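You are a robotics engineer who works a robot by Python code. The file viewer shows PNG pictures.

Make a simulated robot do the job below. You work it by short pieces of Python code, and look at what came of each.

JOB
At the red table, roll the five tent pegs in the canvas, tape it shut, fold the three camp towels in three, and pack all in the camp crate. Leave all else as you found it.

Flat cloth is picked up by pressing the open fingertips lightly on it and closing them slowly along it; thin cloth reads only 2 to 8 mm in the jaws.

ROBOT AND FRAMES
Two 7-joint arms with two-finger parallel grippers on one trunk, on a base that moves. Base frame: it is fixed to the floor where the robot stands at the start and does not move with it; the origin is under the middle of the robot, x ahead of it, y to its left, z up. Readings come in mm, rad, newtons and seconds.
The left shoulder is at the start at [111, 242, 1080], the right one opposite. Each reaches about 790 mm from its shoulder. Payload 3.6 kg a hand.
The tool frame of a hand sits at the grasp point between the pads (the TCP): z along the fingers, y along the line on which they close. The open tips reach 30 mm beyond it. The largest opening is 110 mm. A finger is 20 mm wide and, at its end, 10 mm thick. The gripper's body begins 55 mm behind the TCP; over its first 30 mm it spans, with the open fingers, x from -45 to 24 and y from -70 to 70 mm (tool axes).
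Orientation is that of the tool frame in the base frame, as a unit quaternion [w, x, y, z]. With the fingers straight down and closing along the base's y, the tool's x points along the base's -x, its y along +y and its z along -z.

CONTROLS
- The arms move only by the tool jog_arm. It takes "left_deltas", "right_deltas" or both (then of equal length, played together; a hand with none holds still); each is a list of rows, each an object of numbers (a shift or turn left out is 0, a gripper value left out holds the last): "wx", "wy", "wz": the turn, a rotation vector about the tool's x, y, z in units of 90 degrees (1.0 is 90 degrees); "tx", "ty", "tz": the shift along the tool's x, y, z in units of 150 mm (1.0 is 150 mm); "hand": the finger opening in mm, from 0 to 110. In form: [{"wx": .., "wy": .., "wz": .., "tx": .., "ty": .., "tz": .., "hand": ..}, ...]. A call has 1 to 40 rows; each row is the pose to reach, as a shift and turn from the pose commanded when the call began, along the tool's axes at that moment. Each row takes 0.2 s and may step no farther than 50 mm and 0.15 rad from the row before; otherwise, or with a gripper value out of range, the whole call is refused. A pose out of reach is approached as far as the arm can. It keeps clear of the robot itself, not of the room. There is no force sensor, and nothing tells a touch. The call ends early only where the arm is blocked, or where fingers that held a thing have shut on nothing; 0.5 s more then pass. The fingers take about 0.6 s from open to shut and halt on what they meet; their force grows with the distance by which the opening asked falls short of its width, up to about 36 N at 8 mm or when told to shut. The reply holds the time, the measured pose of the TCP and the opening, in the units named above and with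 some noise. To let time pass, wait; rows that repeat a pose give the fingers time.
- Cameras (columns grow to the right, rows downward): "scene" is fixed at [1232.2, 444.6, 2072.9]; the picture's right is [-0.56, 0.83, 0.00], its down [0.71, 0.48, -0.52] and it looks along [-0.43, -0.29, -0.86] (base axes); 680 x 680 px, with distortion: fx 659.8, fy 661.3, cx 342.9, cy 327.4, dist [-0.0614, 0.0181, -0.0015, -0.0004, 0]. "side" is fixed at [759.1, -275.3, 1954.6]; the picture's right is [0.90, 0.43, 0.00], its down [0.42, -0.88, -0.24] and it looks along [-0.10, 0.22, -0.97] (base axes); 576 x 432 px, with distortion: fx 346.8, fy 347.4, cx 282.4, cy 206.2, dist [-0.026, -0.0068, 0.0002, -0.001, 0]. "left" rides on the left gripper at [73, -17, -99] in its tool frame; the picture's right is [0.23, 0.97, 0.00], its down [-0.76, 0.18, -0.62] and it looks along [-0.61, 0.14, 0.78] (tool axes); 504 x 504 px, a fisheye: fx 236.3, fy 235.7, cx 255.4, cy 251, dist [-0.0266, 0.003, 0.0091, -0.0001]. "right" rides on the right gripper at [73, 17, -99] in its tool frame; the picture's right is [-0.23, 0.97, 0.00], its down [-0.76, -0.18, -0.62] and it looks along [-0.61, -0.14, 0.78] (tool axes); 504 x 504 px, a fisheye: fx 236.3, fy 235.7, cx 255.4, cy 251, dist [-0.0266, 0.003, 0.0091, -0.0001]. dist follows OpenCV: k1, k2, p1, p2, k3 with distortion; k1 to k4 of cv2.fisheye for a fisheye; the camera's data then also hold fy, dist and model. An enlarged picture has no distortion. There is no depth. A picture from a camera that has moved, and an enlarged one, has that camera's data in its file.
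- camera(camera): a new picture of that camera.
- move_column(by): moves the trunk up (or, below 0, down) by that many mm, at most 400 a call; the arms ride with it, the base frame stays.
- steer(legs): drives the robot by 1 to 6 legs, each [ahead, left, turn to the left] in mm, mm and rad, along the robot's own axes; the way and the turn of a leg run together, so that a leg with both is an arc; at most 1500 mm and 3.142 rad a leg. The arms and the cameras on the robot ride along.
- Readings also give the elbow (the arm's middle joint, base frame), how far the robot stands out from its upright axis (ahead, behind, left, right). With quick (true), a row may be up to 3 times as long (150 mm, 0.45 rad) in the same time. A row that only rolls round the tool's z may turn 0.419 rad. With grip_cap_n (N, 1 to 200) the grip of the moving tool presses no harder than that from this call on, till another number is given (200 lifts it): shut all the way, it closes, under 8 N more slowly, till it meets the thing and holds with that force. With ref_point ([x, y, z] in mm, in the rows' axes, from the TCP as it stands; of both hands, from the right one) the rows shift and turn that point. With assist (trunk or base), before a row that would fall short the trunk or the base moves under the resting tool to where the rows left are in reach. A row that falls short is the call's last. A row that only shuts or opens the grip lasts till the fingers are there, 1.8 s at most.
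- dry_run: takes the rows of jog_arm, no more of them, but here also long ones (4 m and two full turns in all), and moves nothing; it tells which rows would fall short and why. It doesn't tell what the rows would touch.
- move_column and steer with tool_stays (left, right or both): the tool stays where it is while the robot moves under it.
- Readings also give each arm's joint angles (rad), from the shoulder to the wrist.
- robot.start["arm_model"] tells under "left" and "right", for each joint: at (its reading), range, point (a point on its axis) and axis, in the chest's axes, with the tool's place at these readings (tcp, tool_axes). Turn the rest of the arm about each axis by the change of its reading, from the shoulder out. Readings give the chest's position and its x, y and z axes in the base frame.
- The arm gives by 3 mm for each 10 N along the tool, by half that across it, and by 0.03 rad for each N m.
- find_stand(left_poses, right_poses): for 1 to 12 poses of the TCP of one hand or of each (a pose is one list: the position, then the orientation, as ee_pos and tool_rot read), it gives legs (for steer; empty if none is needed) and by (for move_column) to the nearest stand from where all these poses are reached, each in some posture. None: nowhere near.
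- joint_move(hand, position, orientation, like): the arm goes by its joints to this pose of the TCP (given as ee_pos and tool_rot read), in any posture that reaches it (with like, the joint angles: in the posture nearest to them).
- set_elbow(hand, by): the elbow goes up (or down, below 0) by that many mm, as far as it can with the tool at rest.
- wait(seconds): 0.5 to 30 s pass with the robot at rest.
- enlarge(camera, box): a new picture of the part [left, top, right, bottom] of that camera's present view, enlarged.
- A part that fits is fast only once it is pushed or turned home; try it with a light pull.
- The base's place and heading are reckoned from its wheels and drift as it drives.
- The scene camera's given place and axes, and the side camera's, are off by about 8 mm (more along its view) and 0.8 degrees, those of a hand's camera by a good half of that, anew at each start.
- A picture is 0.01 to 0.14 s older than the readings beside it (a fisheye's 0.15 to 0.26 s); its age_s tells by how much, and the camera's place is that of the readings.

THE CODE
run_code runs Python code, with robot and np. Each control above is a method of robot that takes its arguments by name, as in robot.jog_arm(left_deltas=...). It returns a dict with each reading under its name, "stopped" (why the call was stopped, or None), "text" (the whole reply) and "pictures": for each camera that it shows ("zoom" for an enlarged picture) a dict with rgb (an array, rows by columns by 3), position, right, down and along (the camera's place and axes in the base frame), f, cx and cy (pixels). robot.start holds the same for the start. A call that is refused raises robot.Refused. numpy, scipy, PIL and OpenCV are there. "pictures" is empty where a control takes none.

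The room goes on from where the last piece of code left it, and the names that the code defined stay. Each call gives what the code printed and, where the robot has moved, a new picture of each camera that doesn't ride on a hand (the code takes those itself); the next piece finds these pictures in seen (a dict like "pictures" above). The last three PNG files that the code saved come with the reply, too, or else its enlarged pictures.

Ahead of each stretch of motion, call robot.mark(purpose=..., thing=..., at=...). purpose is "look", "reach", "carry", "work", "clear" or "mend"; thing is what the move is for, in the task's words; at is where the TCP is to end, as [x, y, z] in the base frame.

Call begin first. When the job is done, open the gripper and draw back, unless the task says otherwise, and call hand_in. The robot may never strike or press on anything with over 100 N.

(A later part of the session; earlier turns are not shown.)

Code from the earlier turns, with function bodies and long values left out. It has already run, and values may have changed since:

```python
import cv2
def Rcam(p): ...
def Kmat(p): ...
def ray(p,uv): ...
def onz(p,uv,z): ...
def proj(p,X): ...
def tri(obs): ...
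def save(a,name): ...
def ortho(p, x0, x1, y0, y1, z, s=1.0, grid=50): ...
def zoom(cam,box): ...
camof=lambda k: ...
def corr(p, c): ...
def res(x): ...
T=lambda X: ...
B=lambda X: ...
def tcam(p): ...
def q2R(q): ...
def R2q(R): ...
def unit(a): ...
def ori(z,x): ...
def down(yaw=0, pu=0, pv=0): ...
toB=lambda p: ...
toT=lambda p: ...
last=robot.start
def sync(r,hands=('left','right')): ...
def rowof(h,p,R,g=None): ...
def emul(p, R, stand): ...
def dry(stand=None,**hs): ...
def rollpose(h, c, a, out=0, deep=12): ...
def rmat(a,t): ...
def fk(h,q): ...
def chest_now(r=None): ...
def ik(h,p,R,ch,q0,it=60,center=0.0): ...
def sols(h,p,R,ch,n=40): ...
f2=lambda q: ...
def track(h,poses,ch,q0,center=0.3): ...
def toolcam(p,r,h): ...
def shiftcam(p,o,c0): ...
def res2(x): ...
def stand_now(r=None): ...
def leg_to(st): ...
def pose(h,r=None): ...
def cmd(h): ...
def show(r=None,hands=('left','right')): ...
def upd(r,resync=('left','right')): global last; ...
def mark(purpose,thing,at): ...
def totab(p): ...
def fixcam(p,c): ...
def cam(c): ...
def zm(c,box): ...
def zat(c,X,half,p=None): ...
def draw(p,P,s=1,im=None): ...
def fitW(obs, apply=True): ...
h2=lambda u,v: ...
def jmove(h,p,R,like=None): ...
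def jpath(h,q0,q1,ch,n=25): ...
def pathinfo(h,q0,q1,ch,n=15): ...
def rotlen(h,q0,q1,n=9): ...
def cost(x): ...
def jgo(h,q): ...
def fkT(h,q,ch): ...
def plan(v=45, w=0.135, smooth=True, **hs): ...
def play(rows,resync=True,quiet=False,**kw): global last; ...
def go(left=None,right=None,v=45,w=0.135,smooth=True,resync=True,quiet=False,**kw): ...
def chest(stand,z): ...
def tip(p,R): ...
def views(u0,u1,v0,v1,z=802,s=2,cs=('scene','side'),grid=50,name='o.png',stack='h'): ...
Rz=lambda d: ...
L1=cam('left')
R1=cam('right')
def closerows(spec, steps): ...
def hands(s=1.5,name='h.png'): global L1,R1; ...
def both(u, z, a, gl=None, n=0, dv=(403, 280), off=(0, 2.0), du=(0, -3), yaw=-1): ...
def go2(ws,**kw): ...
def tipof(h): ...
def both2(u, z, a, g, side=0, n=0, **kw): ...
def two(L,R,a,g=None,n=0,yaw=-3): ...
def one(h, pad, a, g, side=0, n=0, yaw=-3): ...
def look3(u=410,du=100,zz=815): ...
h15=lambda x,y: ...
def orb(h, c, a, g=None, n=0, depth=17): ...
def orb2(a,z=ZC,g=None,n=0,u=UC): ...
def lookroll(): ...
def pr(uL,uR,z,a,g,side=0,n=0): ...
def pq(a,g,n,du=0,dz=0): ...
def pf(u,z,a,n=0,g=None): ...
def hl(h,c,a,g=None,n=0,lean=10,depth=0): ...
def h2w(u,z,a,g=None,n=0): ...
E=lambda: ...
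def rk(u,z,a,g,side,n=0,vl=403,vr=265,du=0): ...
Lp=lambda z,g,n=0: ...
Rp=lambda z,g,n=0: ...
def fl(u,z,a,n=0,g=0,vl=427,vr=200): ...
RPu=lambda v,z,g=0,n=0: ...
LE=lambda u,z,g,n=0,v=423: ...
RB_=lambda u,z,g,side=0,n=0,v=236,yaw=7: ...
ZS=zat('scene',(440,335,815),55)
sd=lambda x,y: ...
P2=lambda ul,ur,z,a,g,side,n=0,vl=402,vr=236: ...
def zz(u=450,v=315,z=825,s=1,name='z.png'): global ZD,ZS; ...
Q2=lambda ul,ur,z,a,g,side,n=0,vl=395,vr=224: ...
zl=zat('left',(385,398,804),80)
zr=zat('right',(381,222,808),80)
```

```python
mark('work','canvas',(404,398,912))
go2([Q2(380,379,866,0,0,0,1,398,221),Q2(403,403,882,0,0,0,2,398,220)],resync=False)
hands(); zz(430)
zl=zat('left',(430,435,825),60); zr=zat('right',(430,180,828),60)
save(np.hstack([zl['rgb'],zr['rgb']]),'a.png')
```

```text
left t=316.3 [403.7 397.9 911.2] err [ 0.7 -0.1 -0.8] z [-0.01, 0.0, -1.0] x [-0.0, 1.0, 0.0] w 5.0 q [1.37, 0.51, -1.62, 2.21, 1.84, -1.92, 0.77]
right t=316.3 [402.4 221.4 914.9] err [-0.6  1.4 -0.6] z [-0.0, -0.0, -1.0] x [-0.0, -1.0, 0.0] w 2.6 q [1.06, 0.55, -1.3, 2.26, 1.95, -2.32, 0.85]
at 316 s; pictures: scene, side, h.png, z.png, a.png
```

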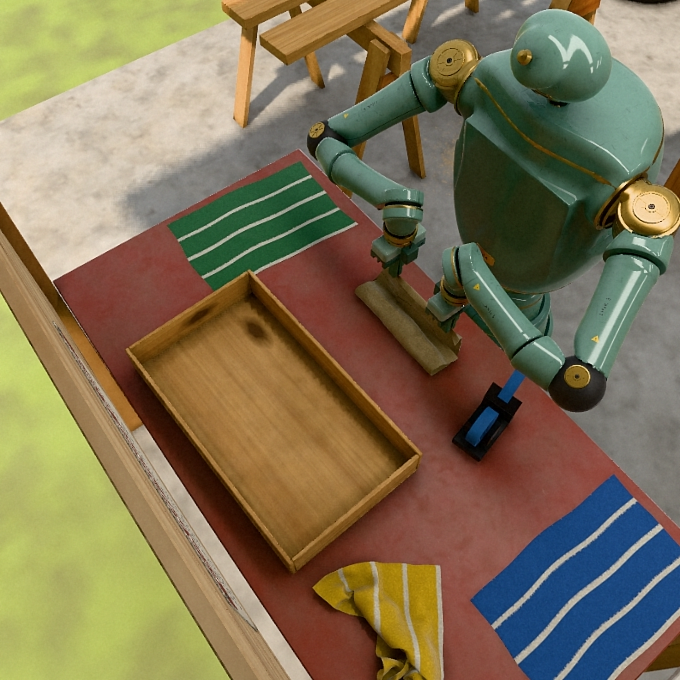

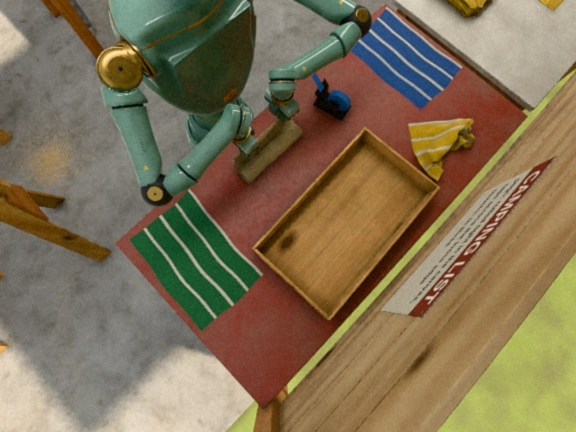

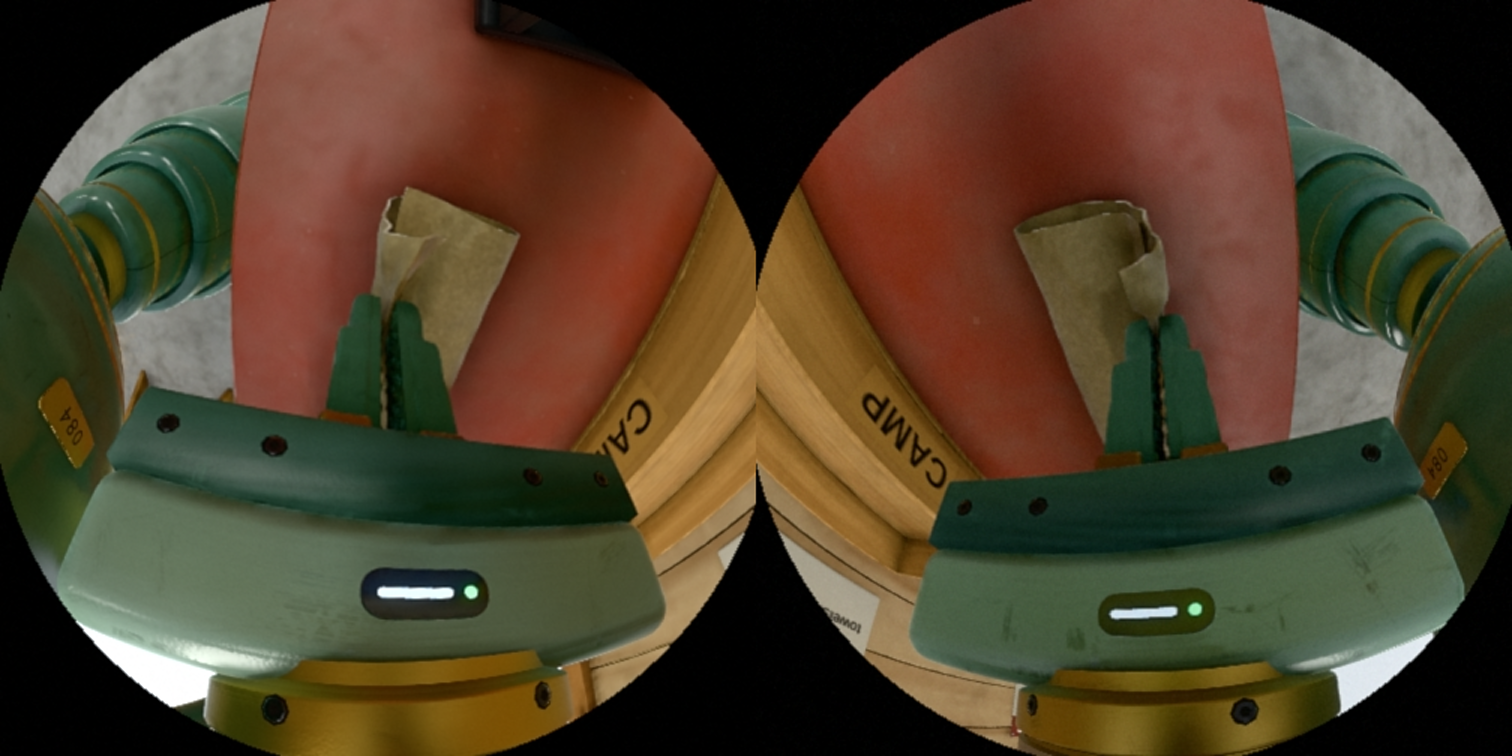

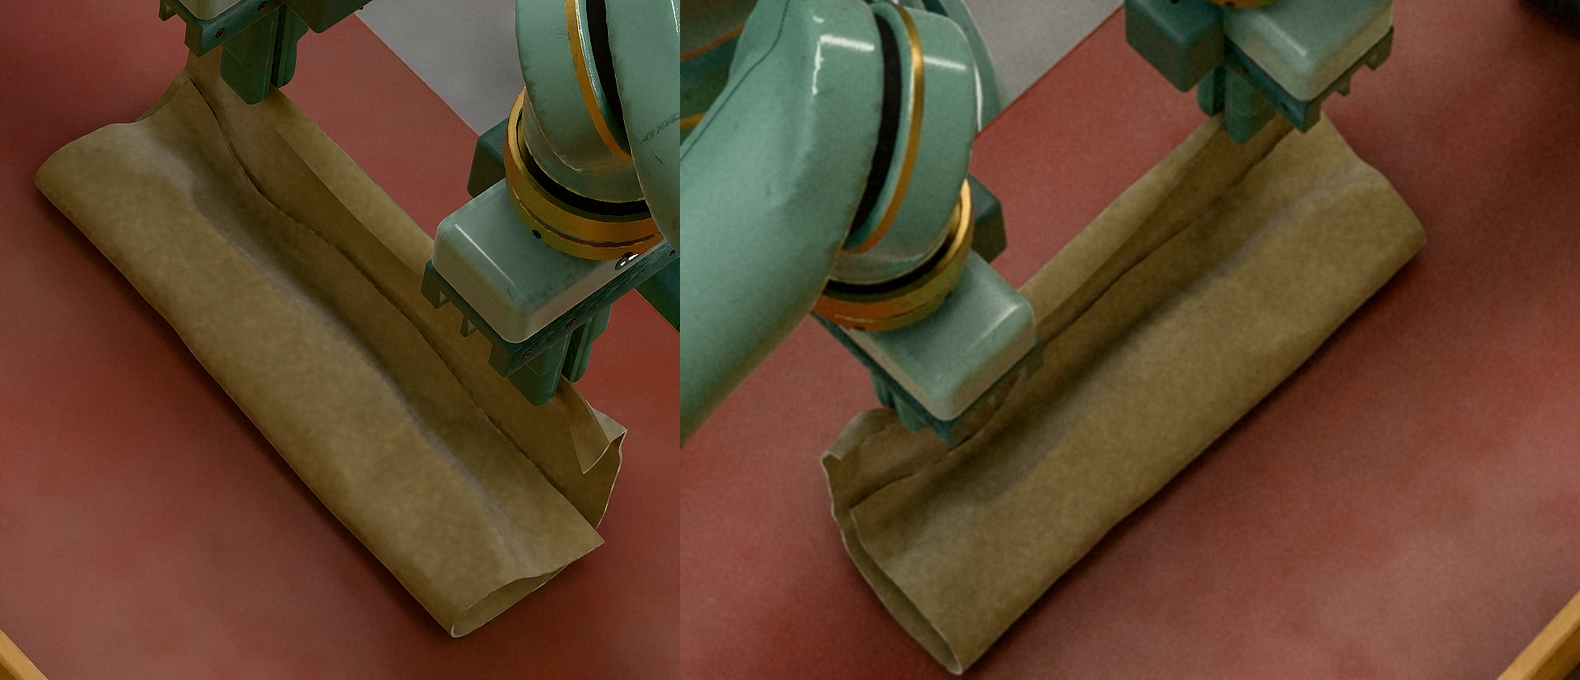

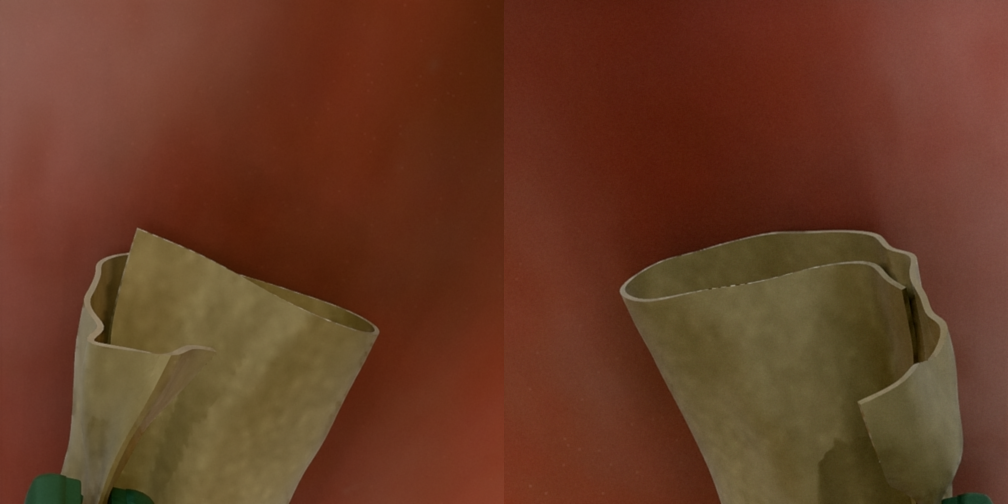

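```python
mark('work','canvas',(420,398,932))
go2([Q2(411,411,893,0,0,0,2,398,220),Q2(420,420,903,0,0,0,2,398,220)],resync=False)
def ends(u=435,h=55,name='a.png'):
    global zl,zr
    zl=zat('left',(u,435,825),h); zr=zat('right',(u,180,828),h)
    save(np.hstack([zl['rgb'],zr['rgb']]),name)
zz(430); ends()
```

```text
left t=317.9 [420.9 398.2 932.6] err [ 0.9  0.2 -0.4] z [-0.01, -0.0, -1.0] x [-0.0, 1.0, -0.0] w 5.0 q [1.43, 0.51, -1.59, 2.18, 1.92, -1.92, 0.74]
right t=317.9 [419.7 220.8 936.4] err [-0.3  0.8 -0.1] z [-0.0, 0.0, -1.0] x [-0.0, -1.0, -0.0] w 2.6 q [1.12, 0.54, -1.26, 2.22, 2.04, -2.34, 0.84]
at 318 s; pictures: scene, side, z.png, a.png
```

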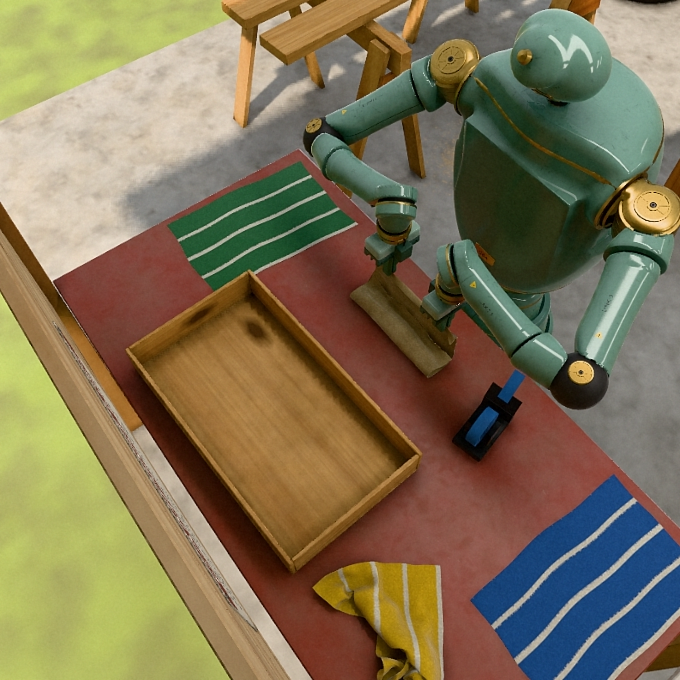

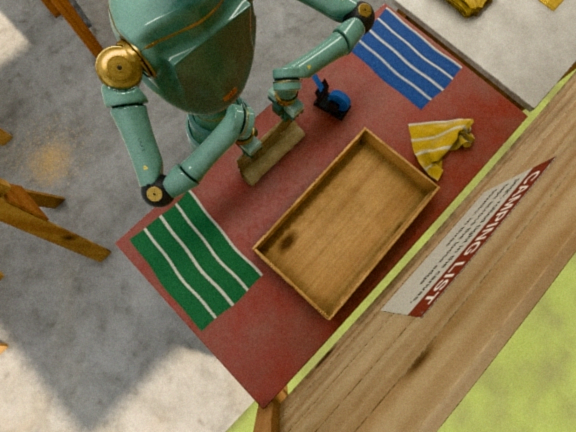

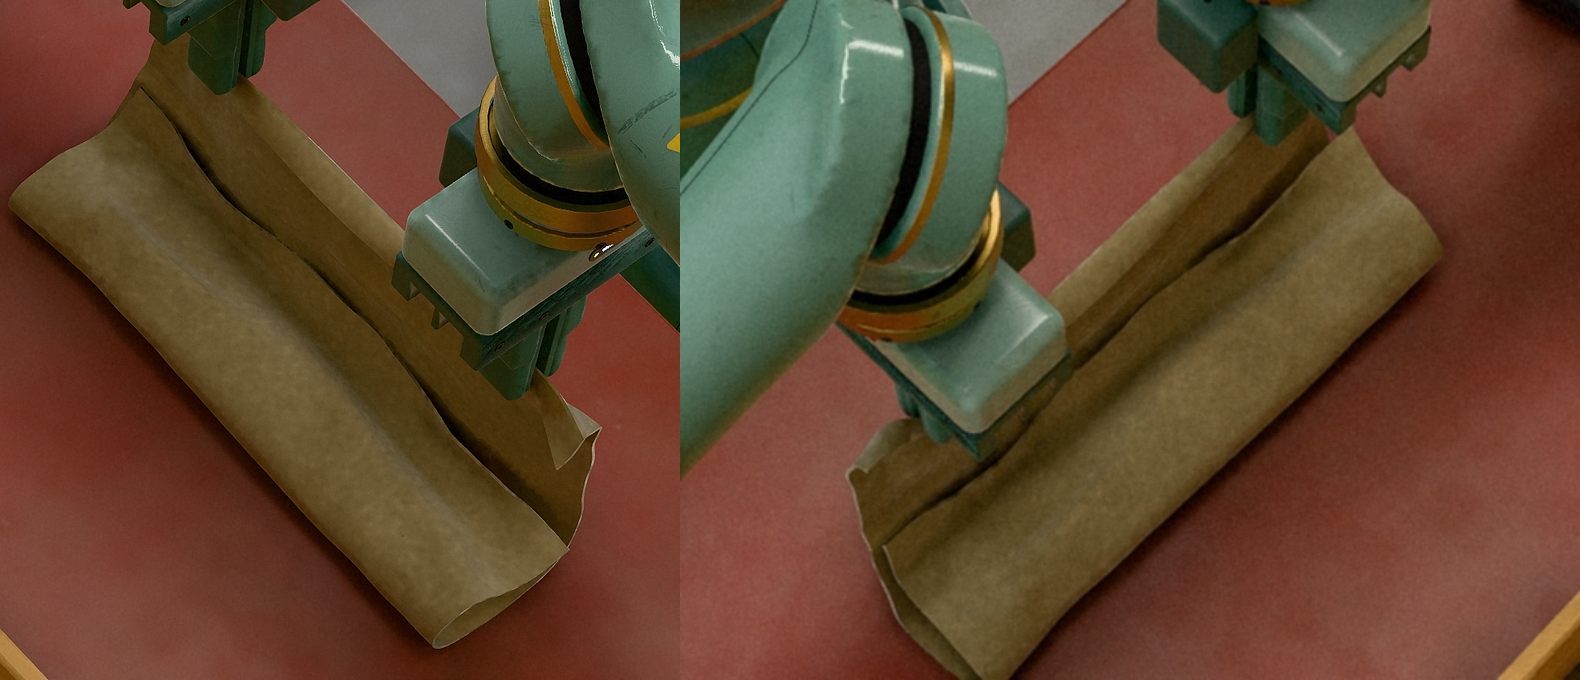

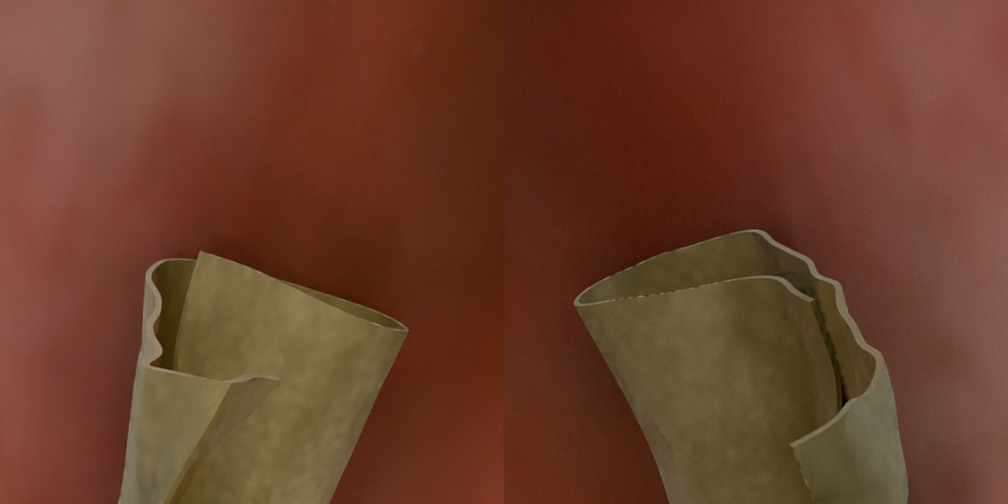

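```python
def sect(p,v,u0=380,u1=520,z0=790,z1=910,s=4):
    us=np.arange(u0,u1,1/s); zs=np.arange(z1,z0,-1/s); ZZ,UU=np.meshgrid(zs,us,indexing='ij')
    uv=proj(p,np.stack([UU,np.full_like(UU,v),ZZ],-1).reshape(-1,3)).reshape(len(zs),len(us),2).astype(np.float32)
    im=cv2.remap(p['rgb'],uv[...,0],uv[...,1],cv2.INTER_CUBIC); im=np.clip(im*1.5,0,255).astype(np.uint8); ov=im.copy()
    for u in range(int(np.ceil(u0/10)*10),int(u1),10): cv2.line(ov,(int((u-u0)*s),0),(int((u-u0)*s),im.shape[0]),(255,255,255),1)
    for z in range(int(np.ceil(z0/10)*10),int(z1),10): cv2.line(ov,(0,int((z1-z)*s)),(im.shape[1],int((z1-z)*s)),(255,255,255),1)
    im=cv2.addWeighted(im,.8,ov,.2,0)
    for u in range(int(np.ceil(u0/20)*20),int(u1),20): cv2.putText(im,str(u),(int((u-u0)*s)+2,12),0,.38,(0,255,255),1)
    for z in range(int(np.ceil(z0/20)*20),int(z1),20): cv2.putText(im,str(z),(2,int((z1-z)*s)-2),0,.38,(0,255,255),1)
    return im
def secs(u=450,vl=440,vr=174,name='s.png',z1=910):
    a=zat('scene',(u,vl,840),34); b=zat('side',(u,vr,840),28)
    save(np.hstack([sect(a,vl,u-75,u+75,790,z1,5),sect(b,vr,u-75,u+75,790,z1,5)]),name)
secs()
save(np.vstack([ortho(ZS,380,510,160,460,815,4,10)]),'b.png')
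```

```text
at 318 s; pictures: s.png, b.png
```

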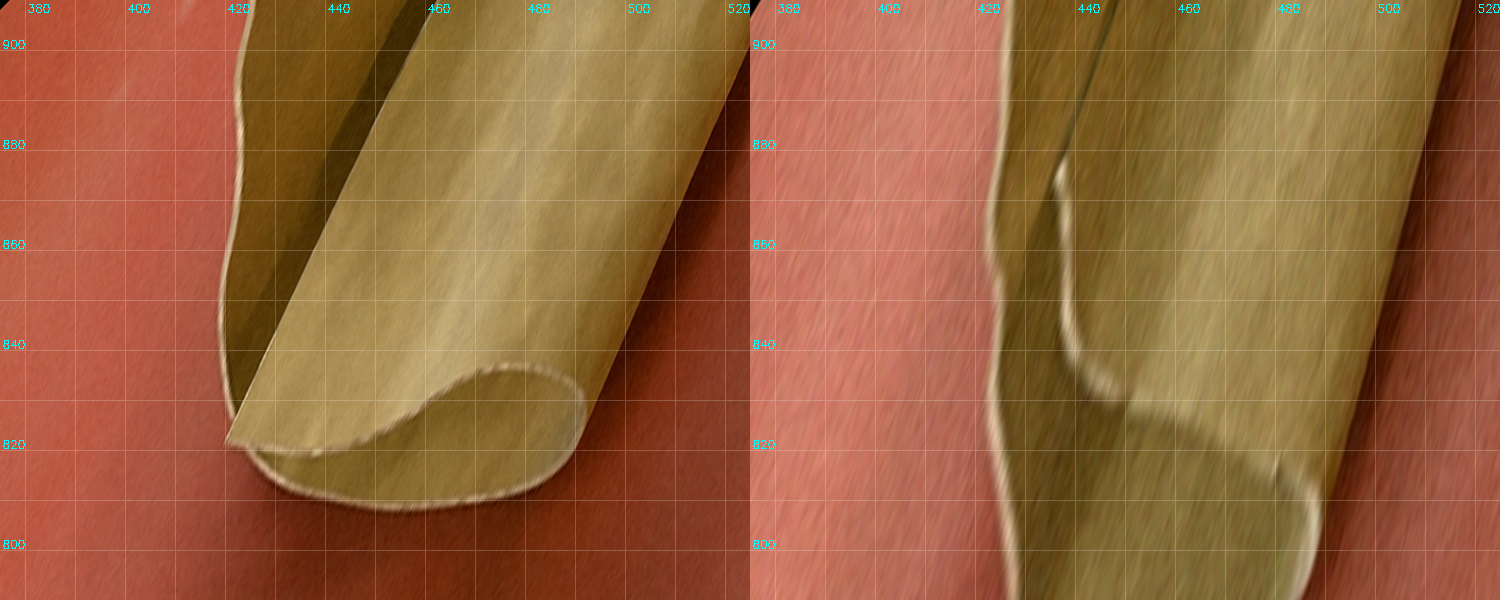

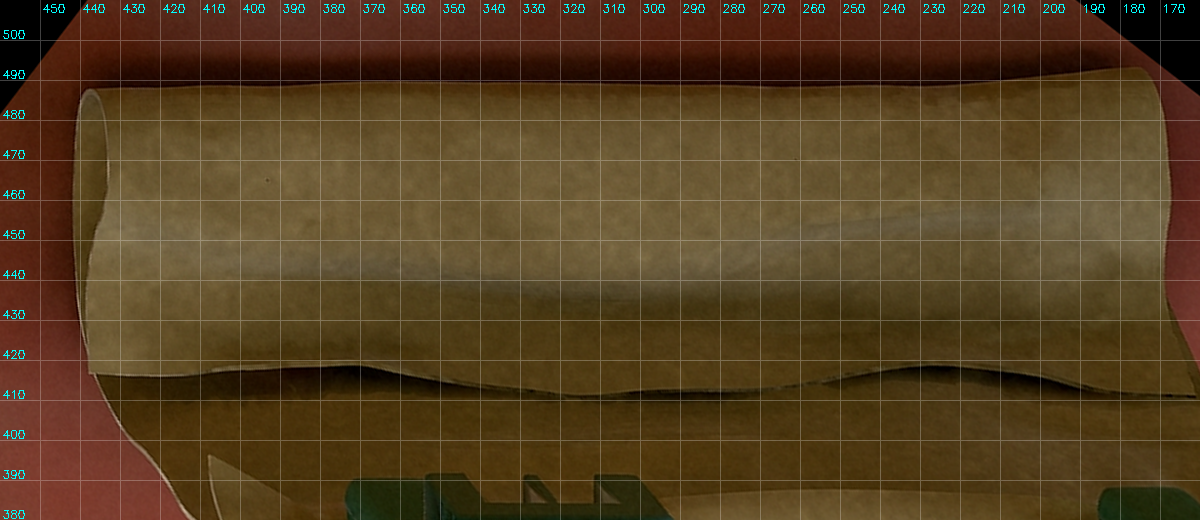

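```python
mark('work','canvas',(438,398,952))
go2([Q2(429,429,913,0,0,0,2,398,220),Q2(438,438,923,0,0,0,2,398,220)],resync=False)
zz(450); ends(455); secs(465)
```

```text
left t=319.4 [438.9 397.7 952.9] err [ 0.9 -0.3 -0.1] z [-0.01, -0.0, -1.0] x [-0.0, 1.0, -0.0] w 5.0 q [1.47, 0.51, -1.55, 2.14, 2.0, -1.96, 0.7]
right t=319.4 [436.9 220.8 956. ] err [-1.1  0.8 -0.5] z [-0.0, 0.0, -1.0] x [-0.0, -1.0, -0.0] w 2.6 q [1.19, 0.54, -1.25, 2.18, 2.1, -2.34, 0.82]
at 321 s; pictures: scene, side, z.png, a.png, s.png
```

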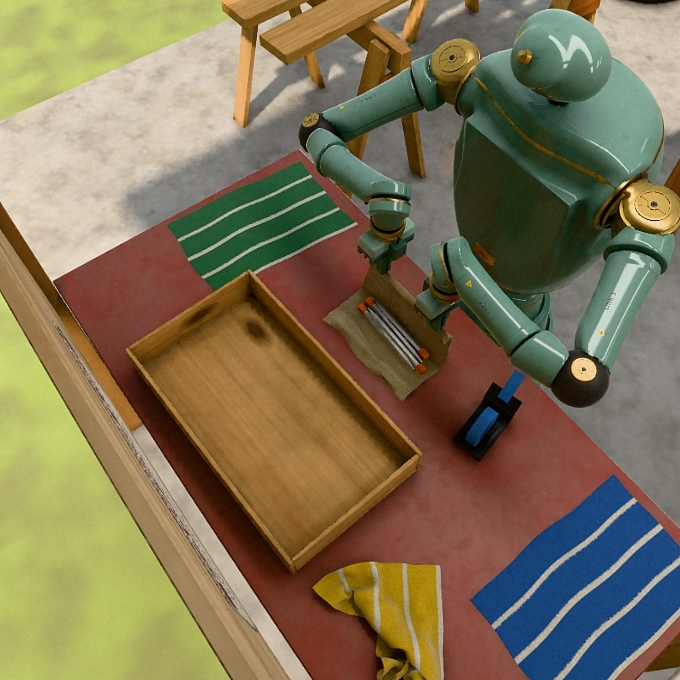

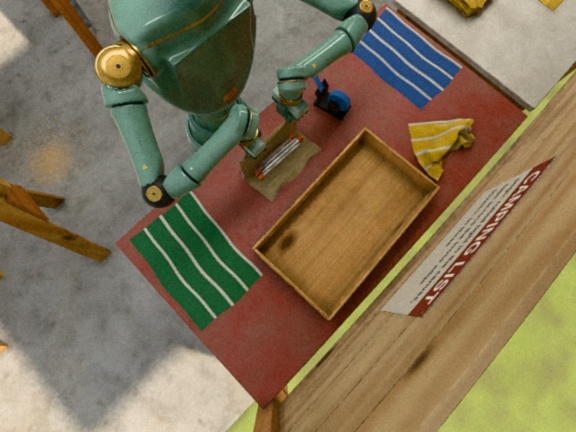

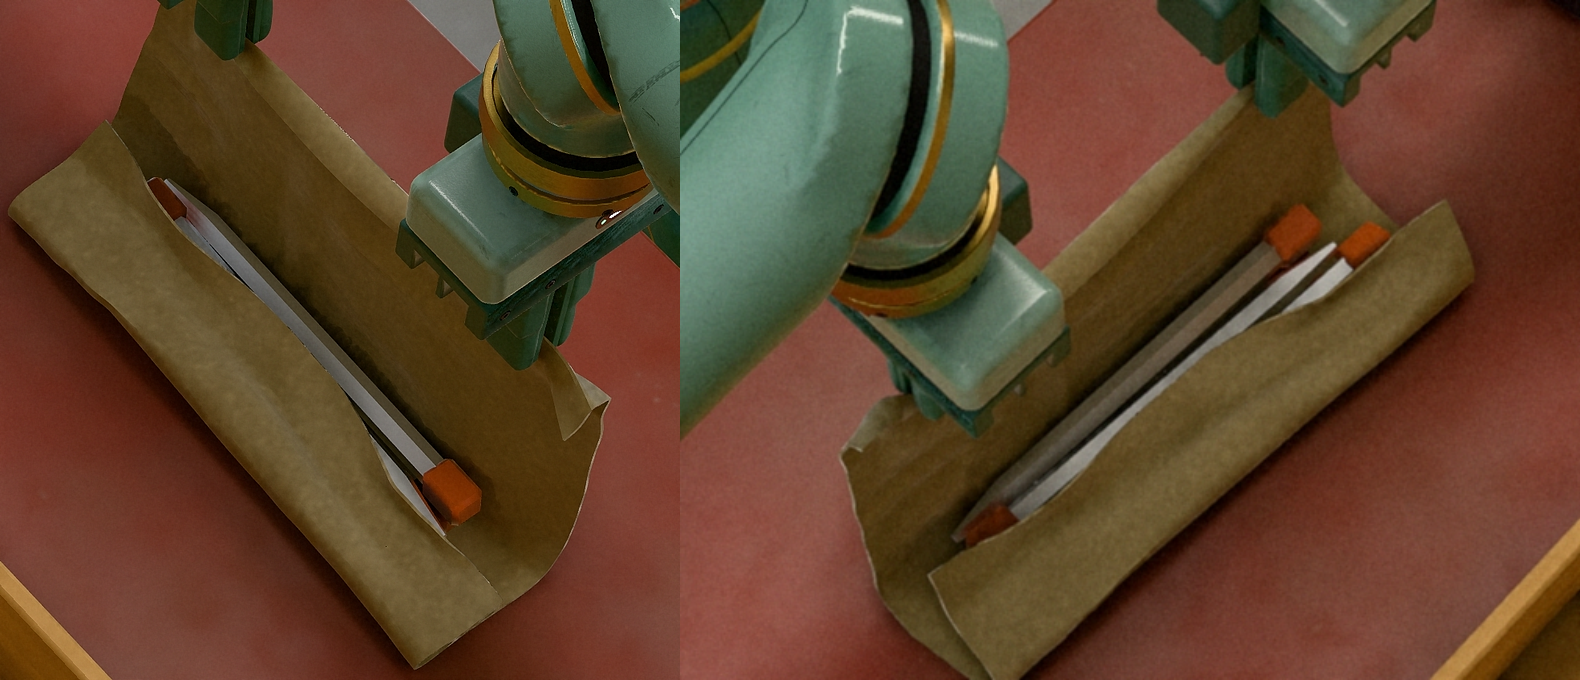

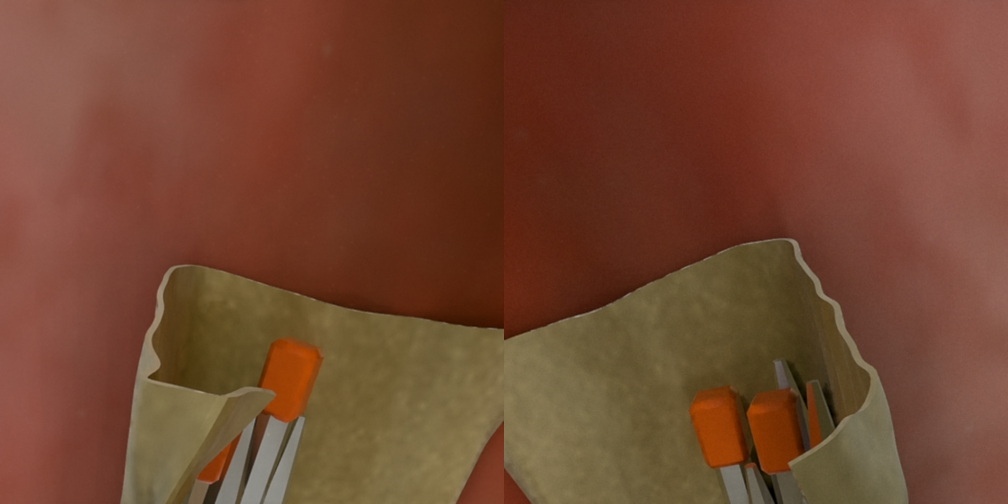

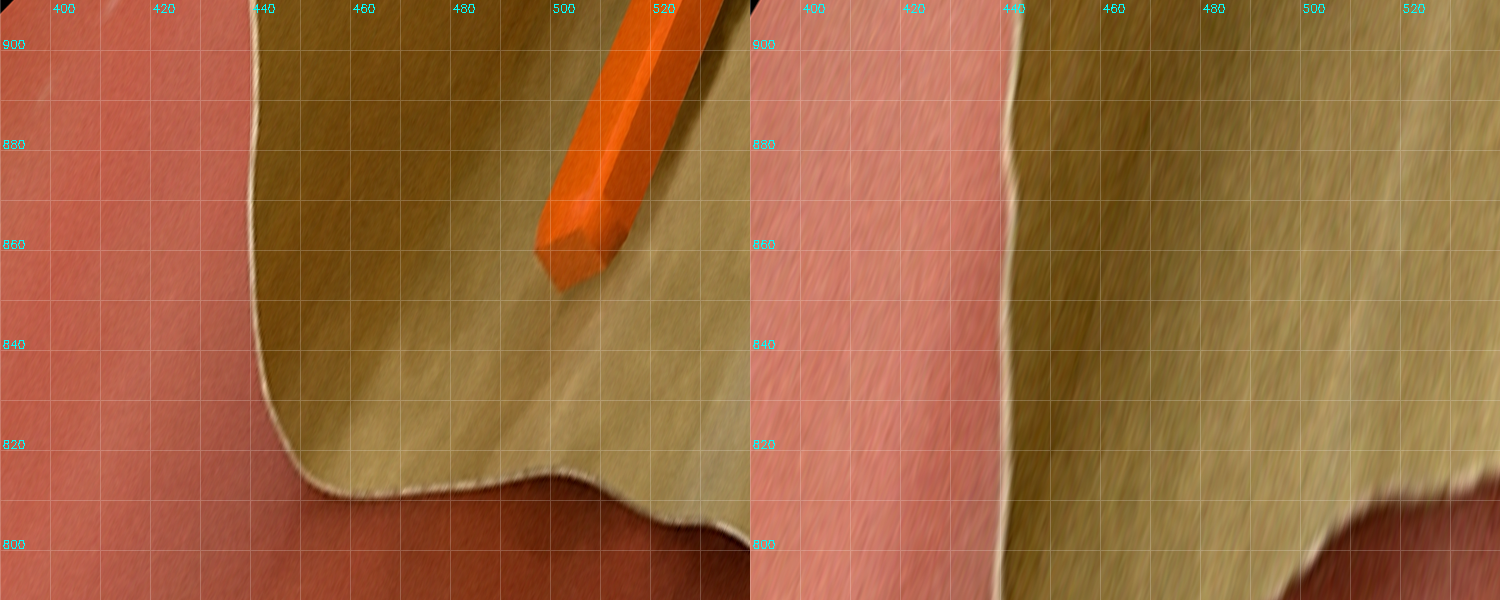

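```python
views(400,600,160,470,806,3,grid=20,name='b.png',stack='v')
hands()
save(np.hstack([ortho(L1,400,600,340,470,806,4,10),ortho(R1,400,600,160,290,810,4,10)]),'c.png')
zz(480,s=1.05)
```

```text
at 321 s; pictures: h.png, c.png, z.png
```

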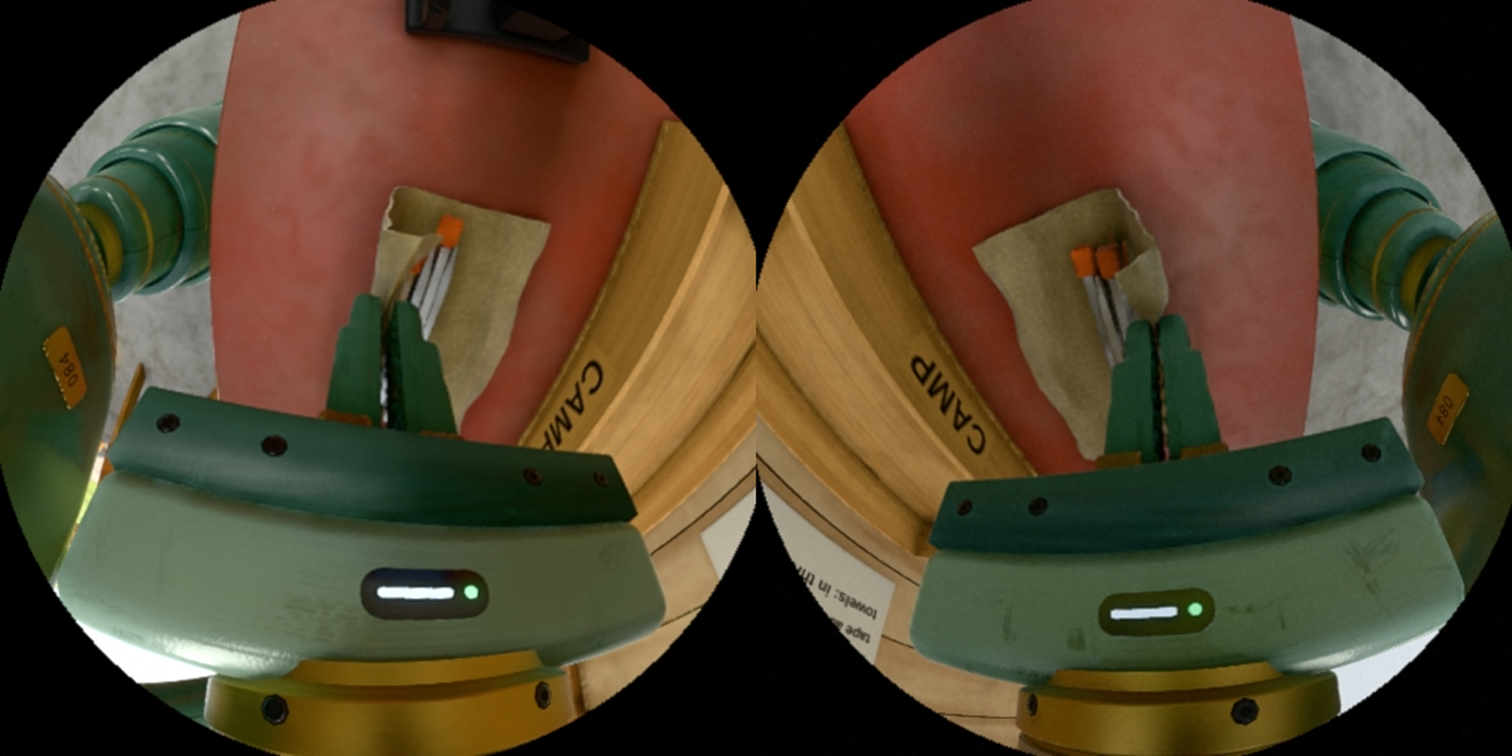

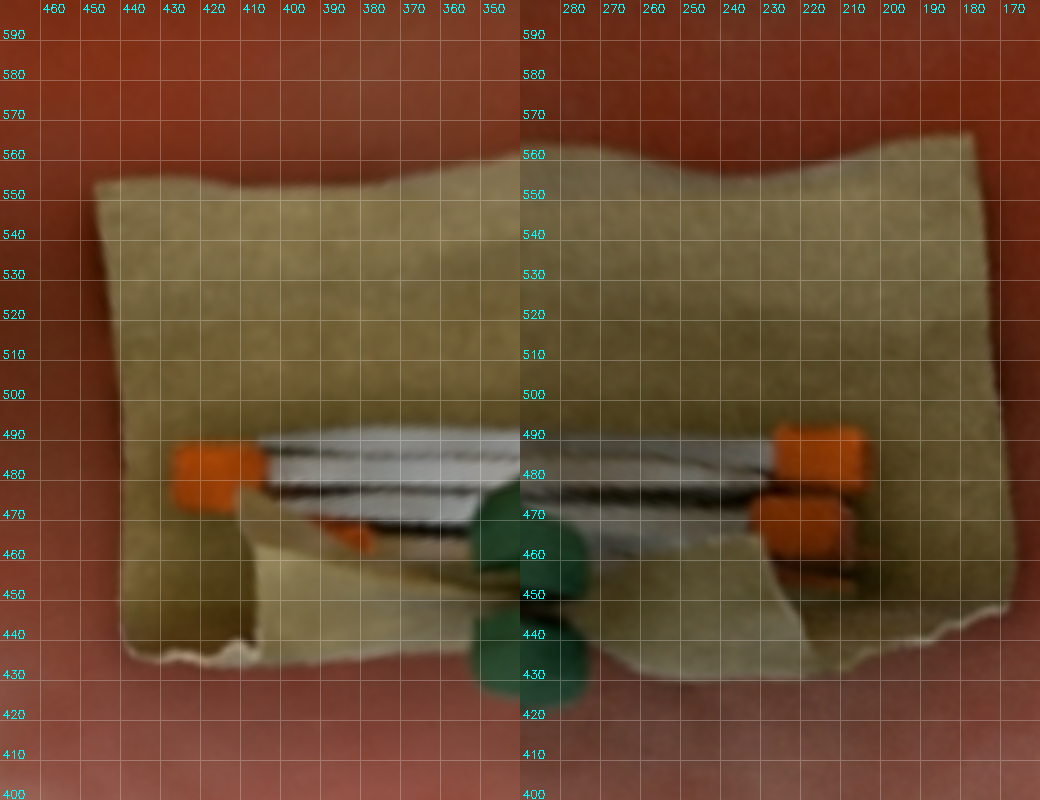

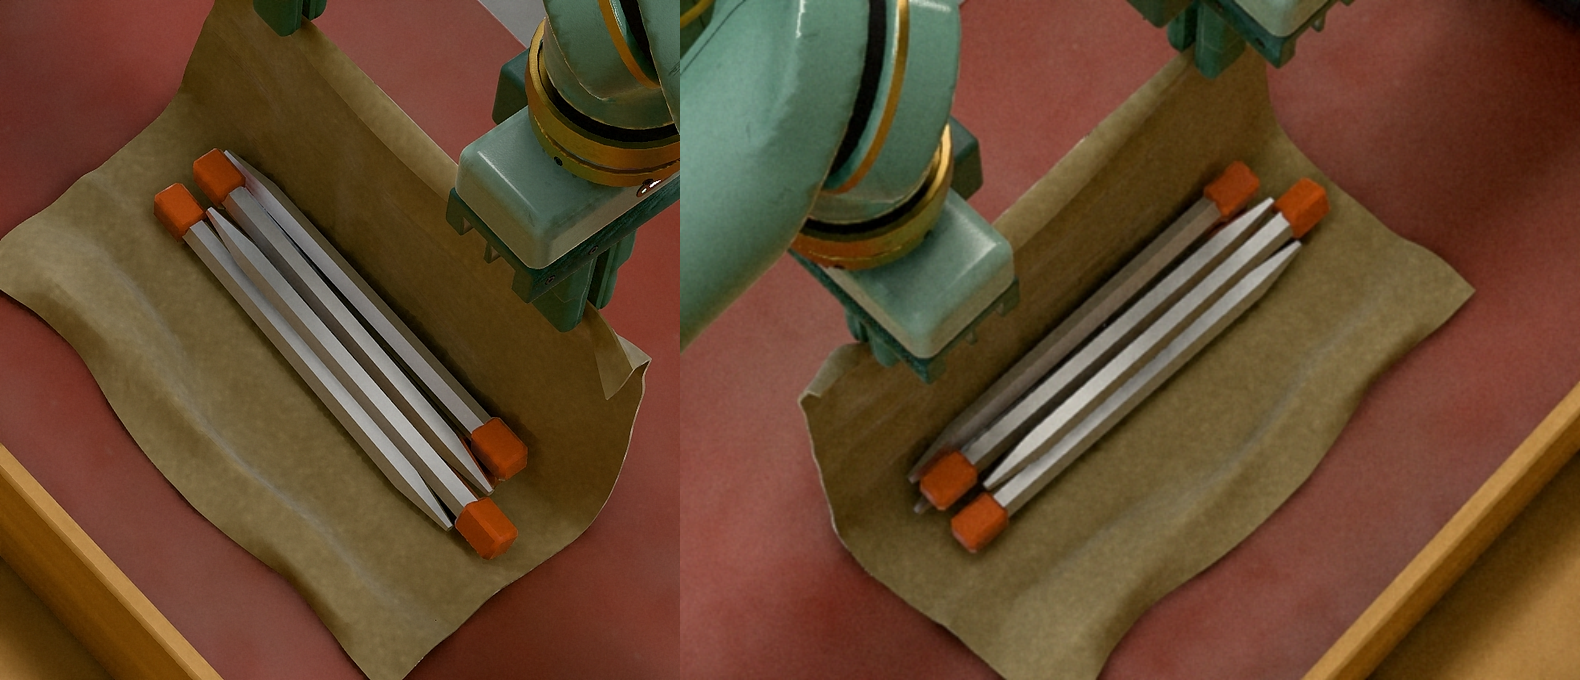

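```python
mark('mend','canvas',(384,398,842))
go2([Q2(421,421,903,0,0,0,2,398,220),Q2(404,404,882,0,0,0,2,398,220),Q2(386,385,855,0,0,0,1,398,221),Q2(380,378,826,0,0,0,1,398,222),Q2(384,381,812,0,0,0,1,398,222)],resync=False,quiet=True)
mark('mend','canvas',(545,400,850))
go2([Q2(384,381,812,0,20,0,3,398,222),Q2(386,383,846,0,24,0,1,398,222)],resync=False,smooth=False,quiet=True)
go2([Q2(440,440,862,0,26,0,1,400,226),Q2(505,507,850,0,26,0,1,400,230),Q2(546,549,826,0,26,0,2,400,232)],resync=False)
hands()
save(np.hstack([ortho(L1,400,600,340,470,803,4,10),ortho(R1,400,600,160,290,807,4,10)]),'c.png')
zz(460,s=1.1)
```

```text
left t=331.1 [546.4 399.7 855.3] err [ 0.4 -0.3 -0.7] z [-0.0, 0.0, -1.0] x [0.0, 1.0, 0.0] w 26.7 q [1.26, 0.4, -1.49, 1.61, 1.72, -1.8, 0.2]
right t=331.1 [548.5 232.1 858.7] err [-0.5  0.1 -0.8] z [-0.0, -0.0, -1.0] x [-0.0, -1.0, 0.0] w 27.1 q [0.96, 0.33, -1.05, 1.6, 1.65, -2.21, 0.22]
at 331 s; pictures: scene, side, h.png, c.png, z.png
```

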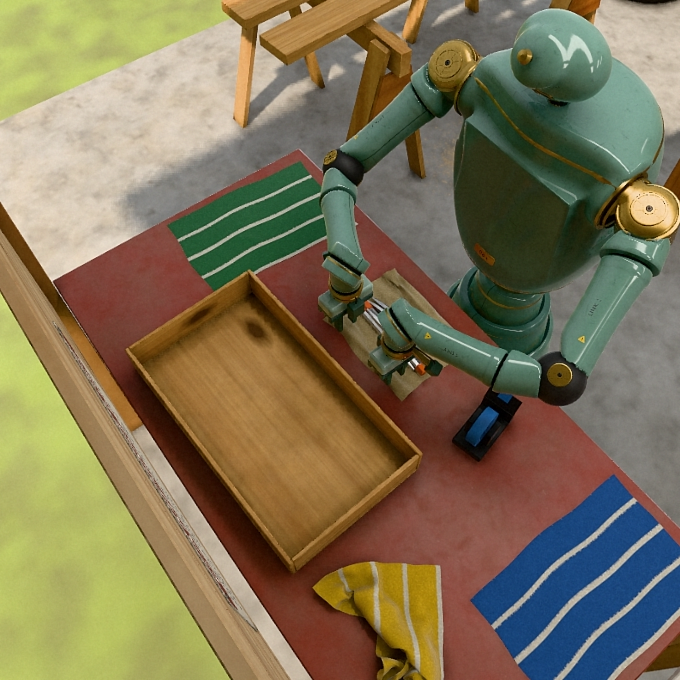

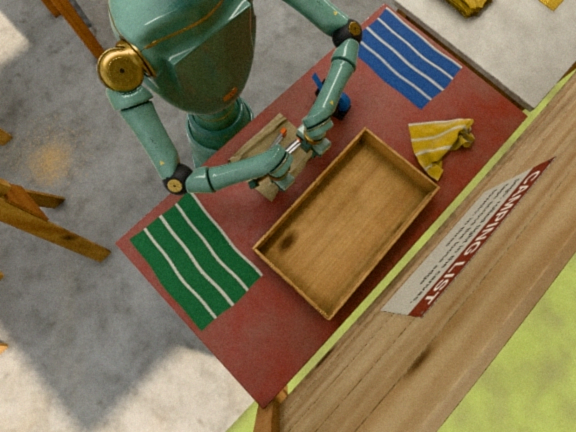

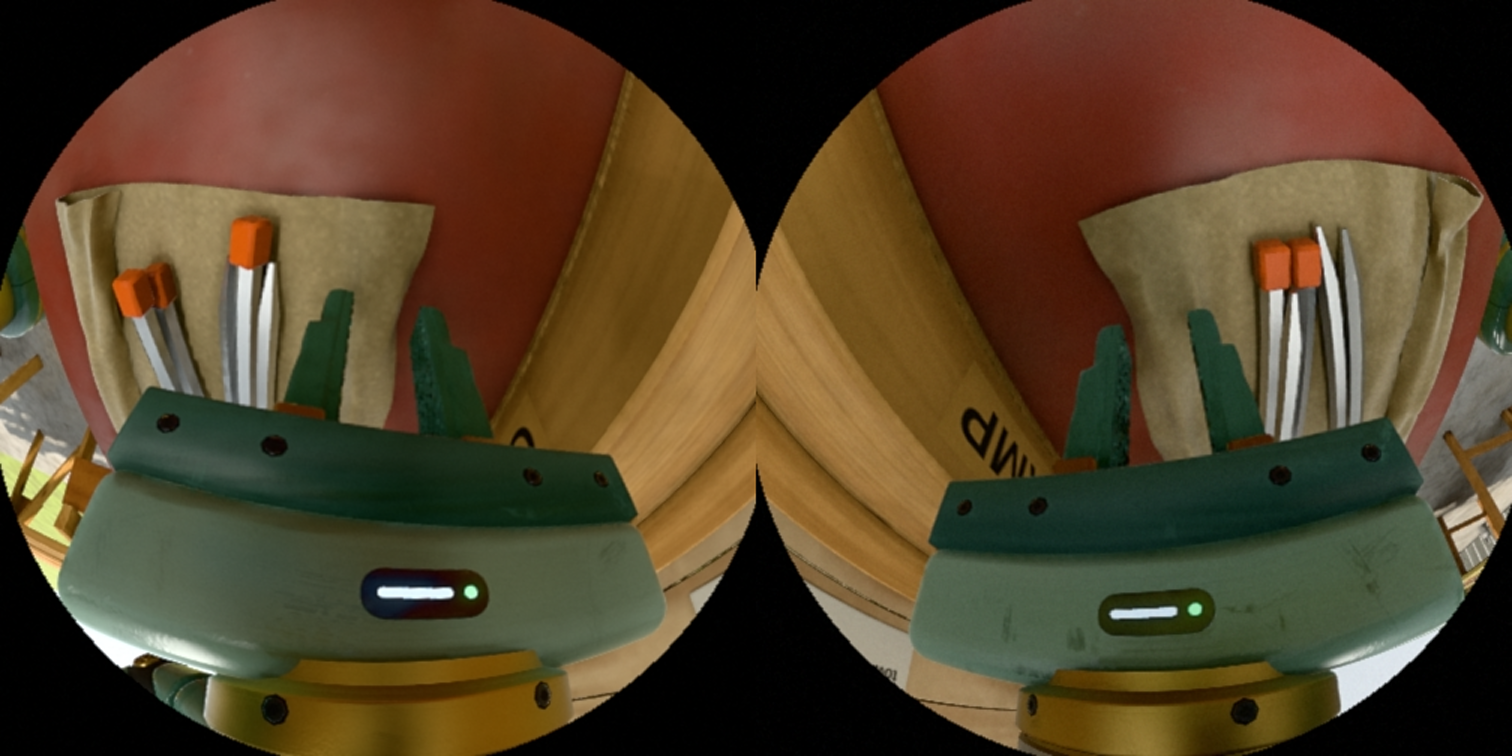

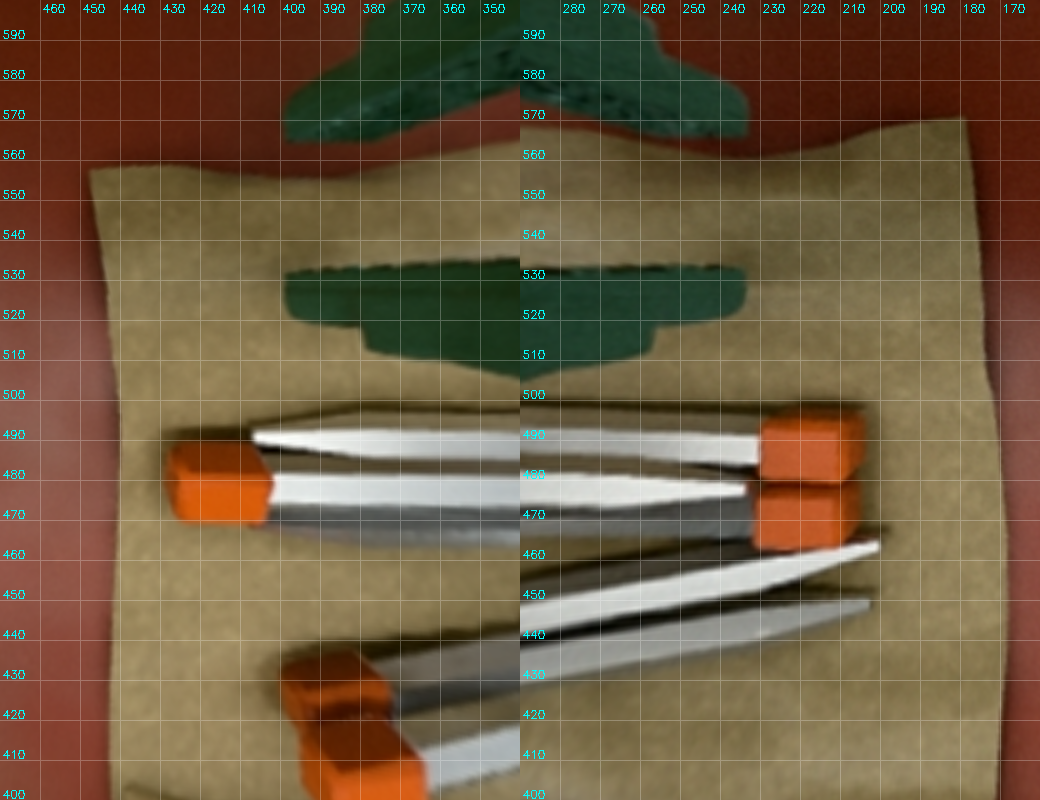

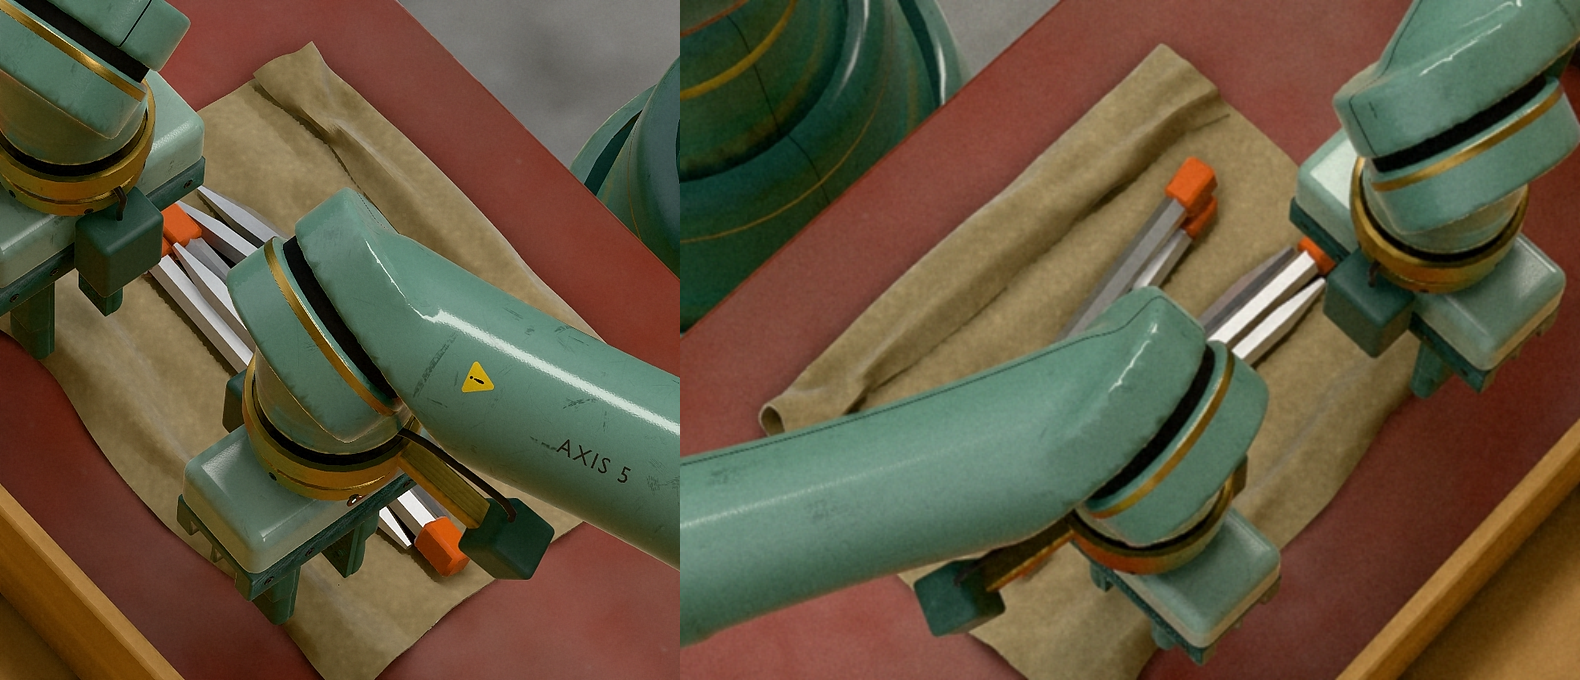

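```python
mark('mend','canvas',(540,400,828))
S2=lambda ul,ur,z,a,g,side,n=0,vl=400,vr=232:Q2(ul,ur,z,a,g,side,n,vl,vr)
go2([S2(539,545,806,0,24,-1,1),S2(539,545,798.3,0,24,-1,2)],resync=False,smooth=False,quiet=True); print(E())
go2([S2(539,545,798.3,0,18,-1,1),S2(539,545,798.3,0,12,-1,1),S2(539,545,798.6,0,6,-1,1),S2(539,545,799,0,0,-1,1),S2(539,545,799,0,0,-1,2)],resync=False,smooth=False); print(E())
if min(last['left_width'],last['right_width'])>1.0:
    mark('work','canvas',(492,396,882))
    go2([S2(537,542,815,0,0,0,1),S2(522,526,838,0,0,0,1,399,231),S2(497,499,852,5,0,0,2,397,229)],resync=False)
hands(); zz(470,s=1.1)
```

```text
[0.7, 1.7]
left t=333.7 [539.4 399.9 829.1] err [ 0.4 -0.1  0.1] z [-0.0, 0.0, -1.0] x [0.0, 1.0, 0.0] w 2.3 q [1.2, 0.4, -1.5, 1.58, 1.66, -1.76, 0.17]
right t=333.7 [545.1 232.2 833.4] err [0.1 0.2 0.9] z [-0.0, -0.0, -1.0] x [-0.0, -1.0, 0.0] w 7.3 q [0.89, 0.31, -1.03, 1.57, 1.55, -2.16, 0.15]
[0.1, 0.9]
left t=335.1 [494.8 397.  881.1] err [ 0.4 -0.  -0.8] z [0.08, 0.0, -1.0] x [0.0, 1.0, 0.0] w 2.3 q [1.3, 0.48, -1.55, 1.92, 1.68, -1.85, 0.47]
right t=335.1 [495.8 229.3 884.7] err [-0.6  0.3 -0.7] z [0.09, 0.0, -1.0] x [-0.0, -1.0, -0.0] w 7.3 q [0.94, 0.44, -1.12, 1.93, 1.69, -2.28, 0.48]
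at 335 s; pictures: scene, side, h.png, z.png
```

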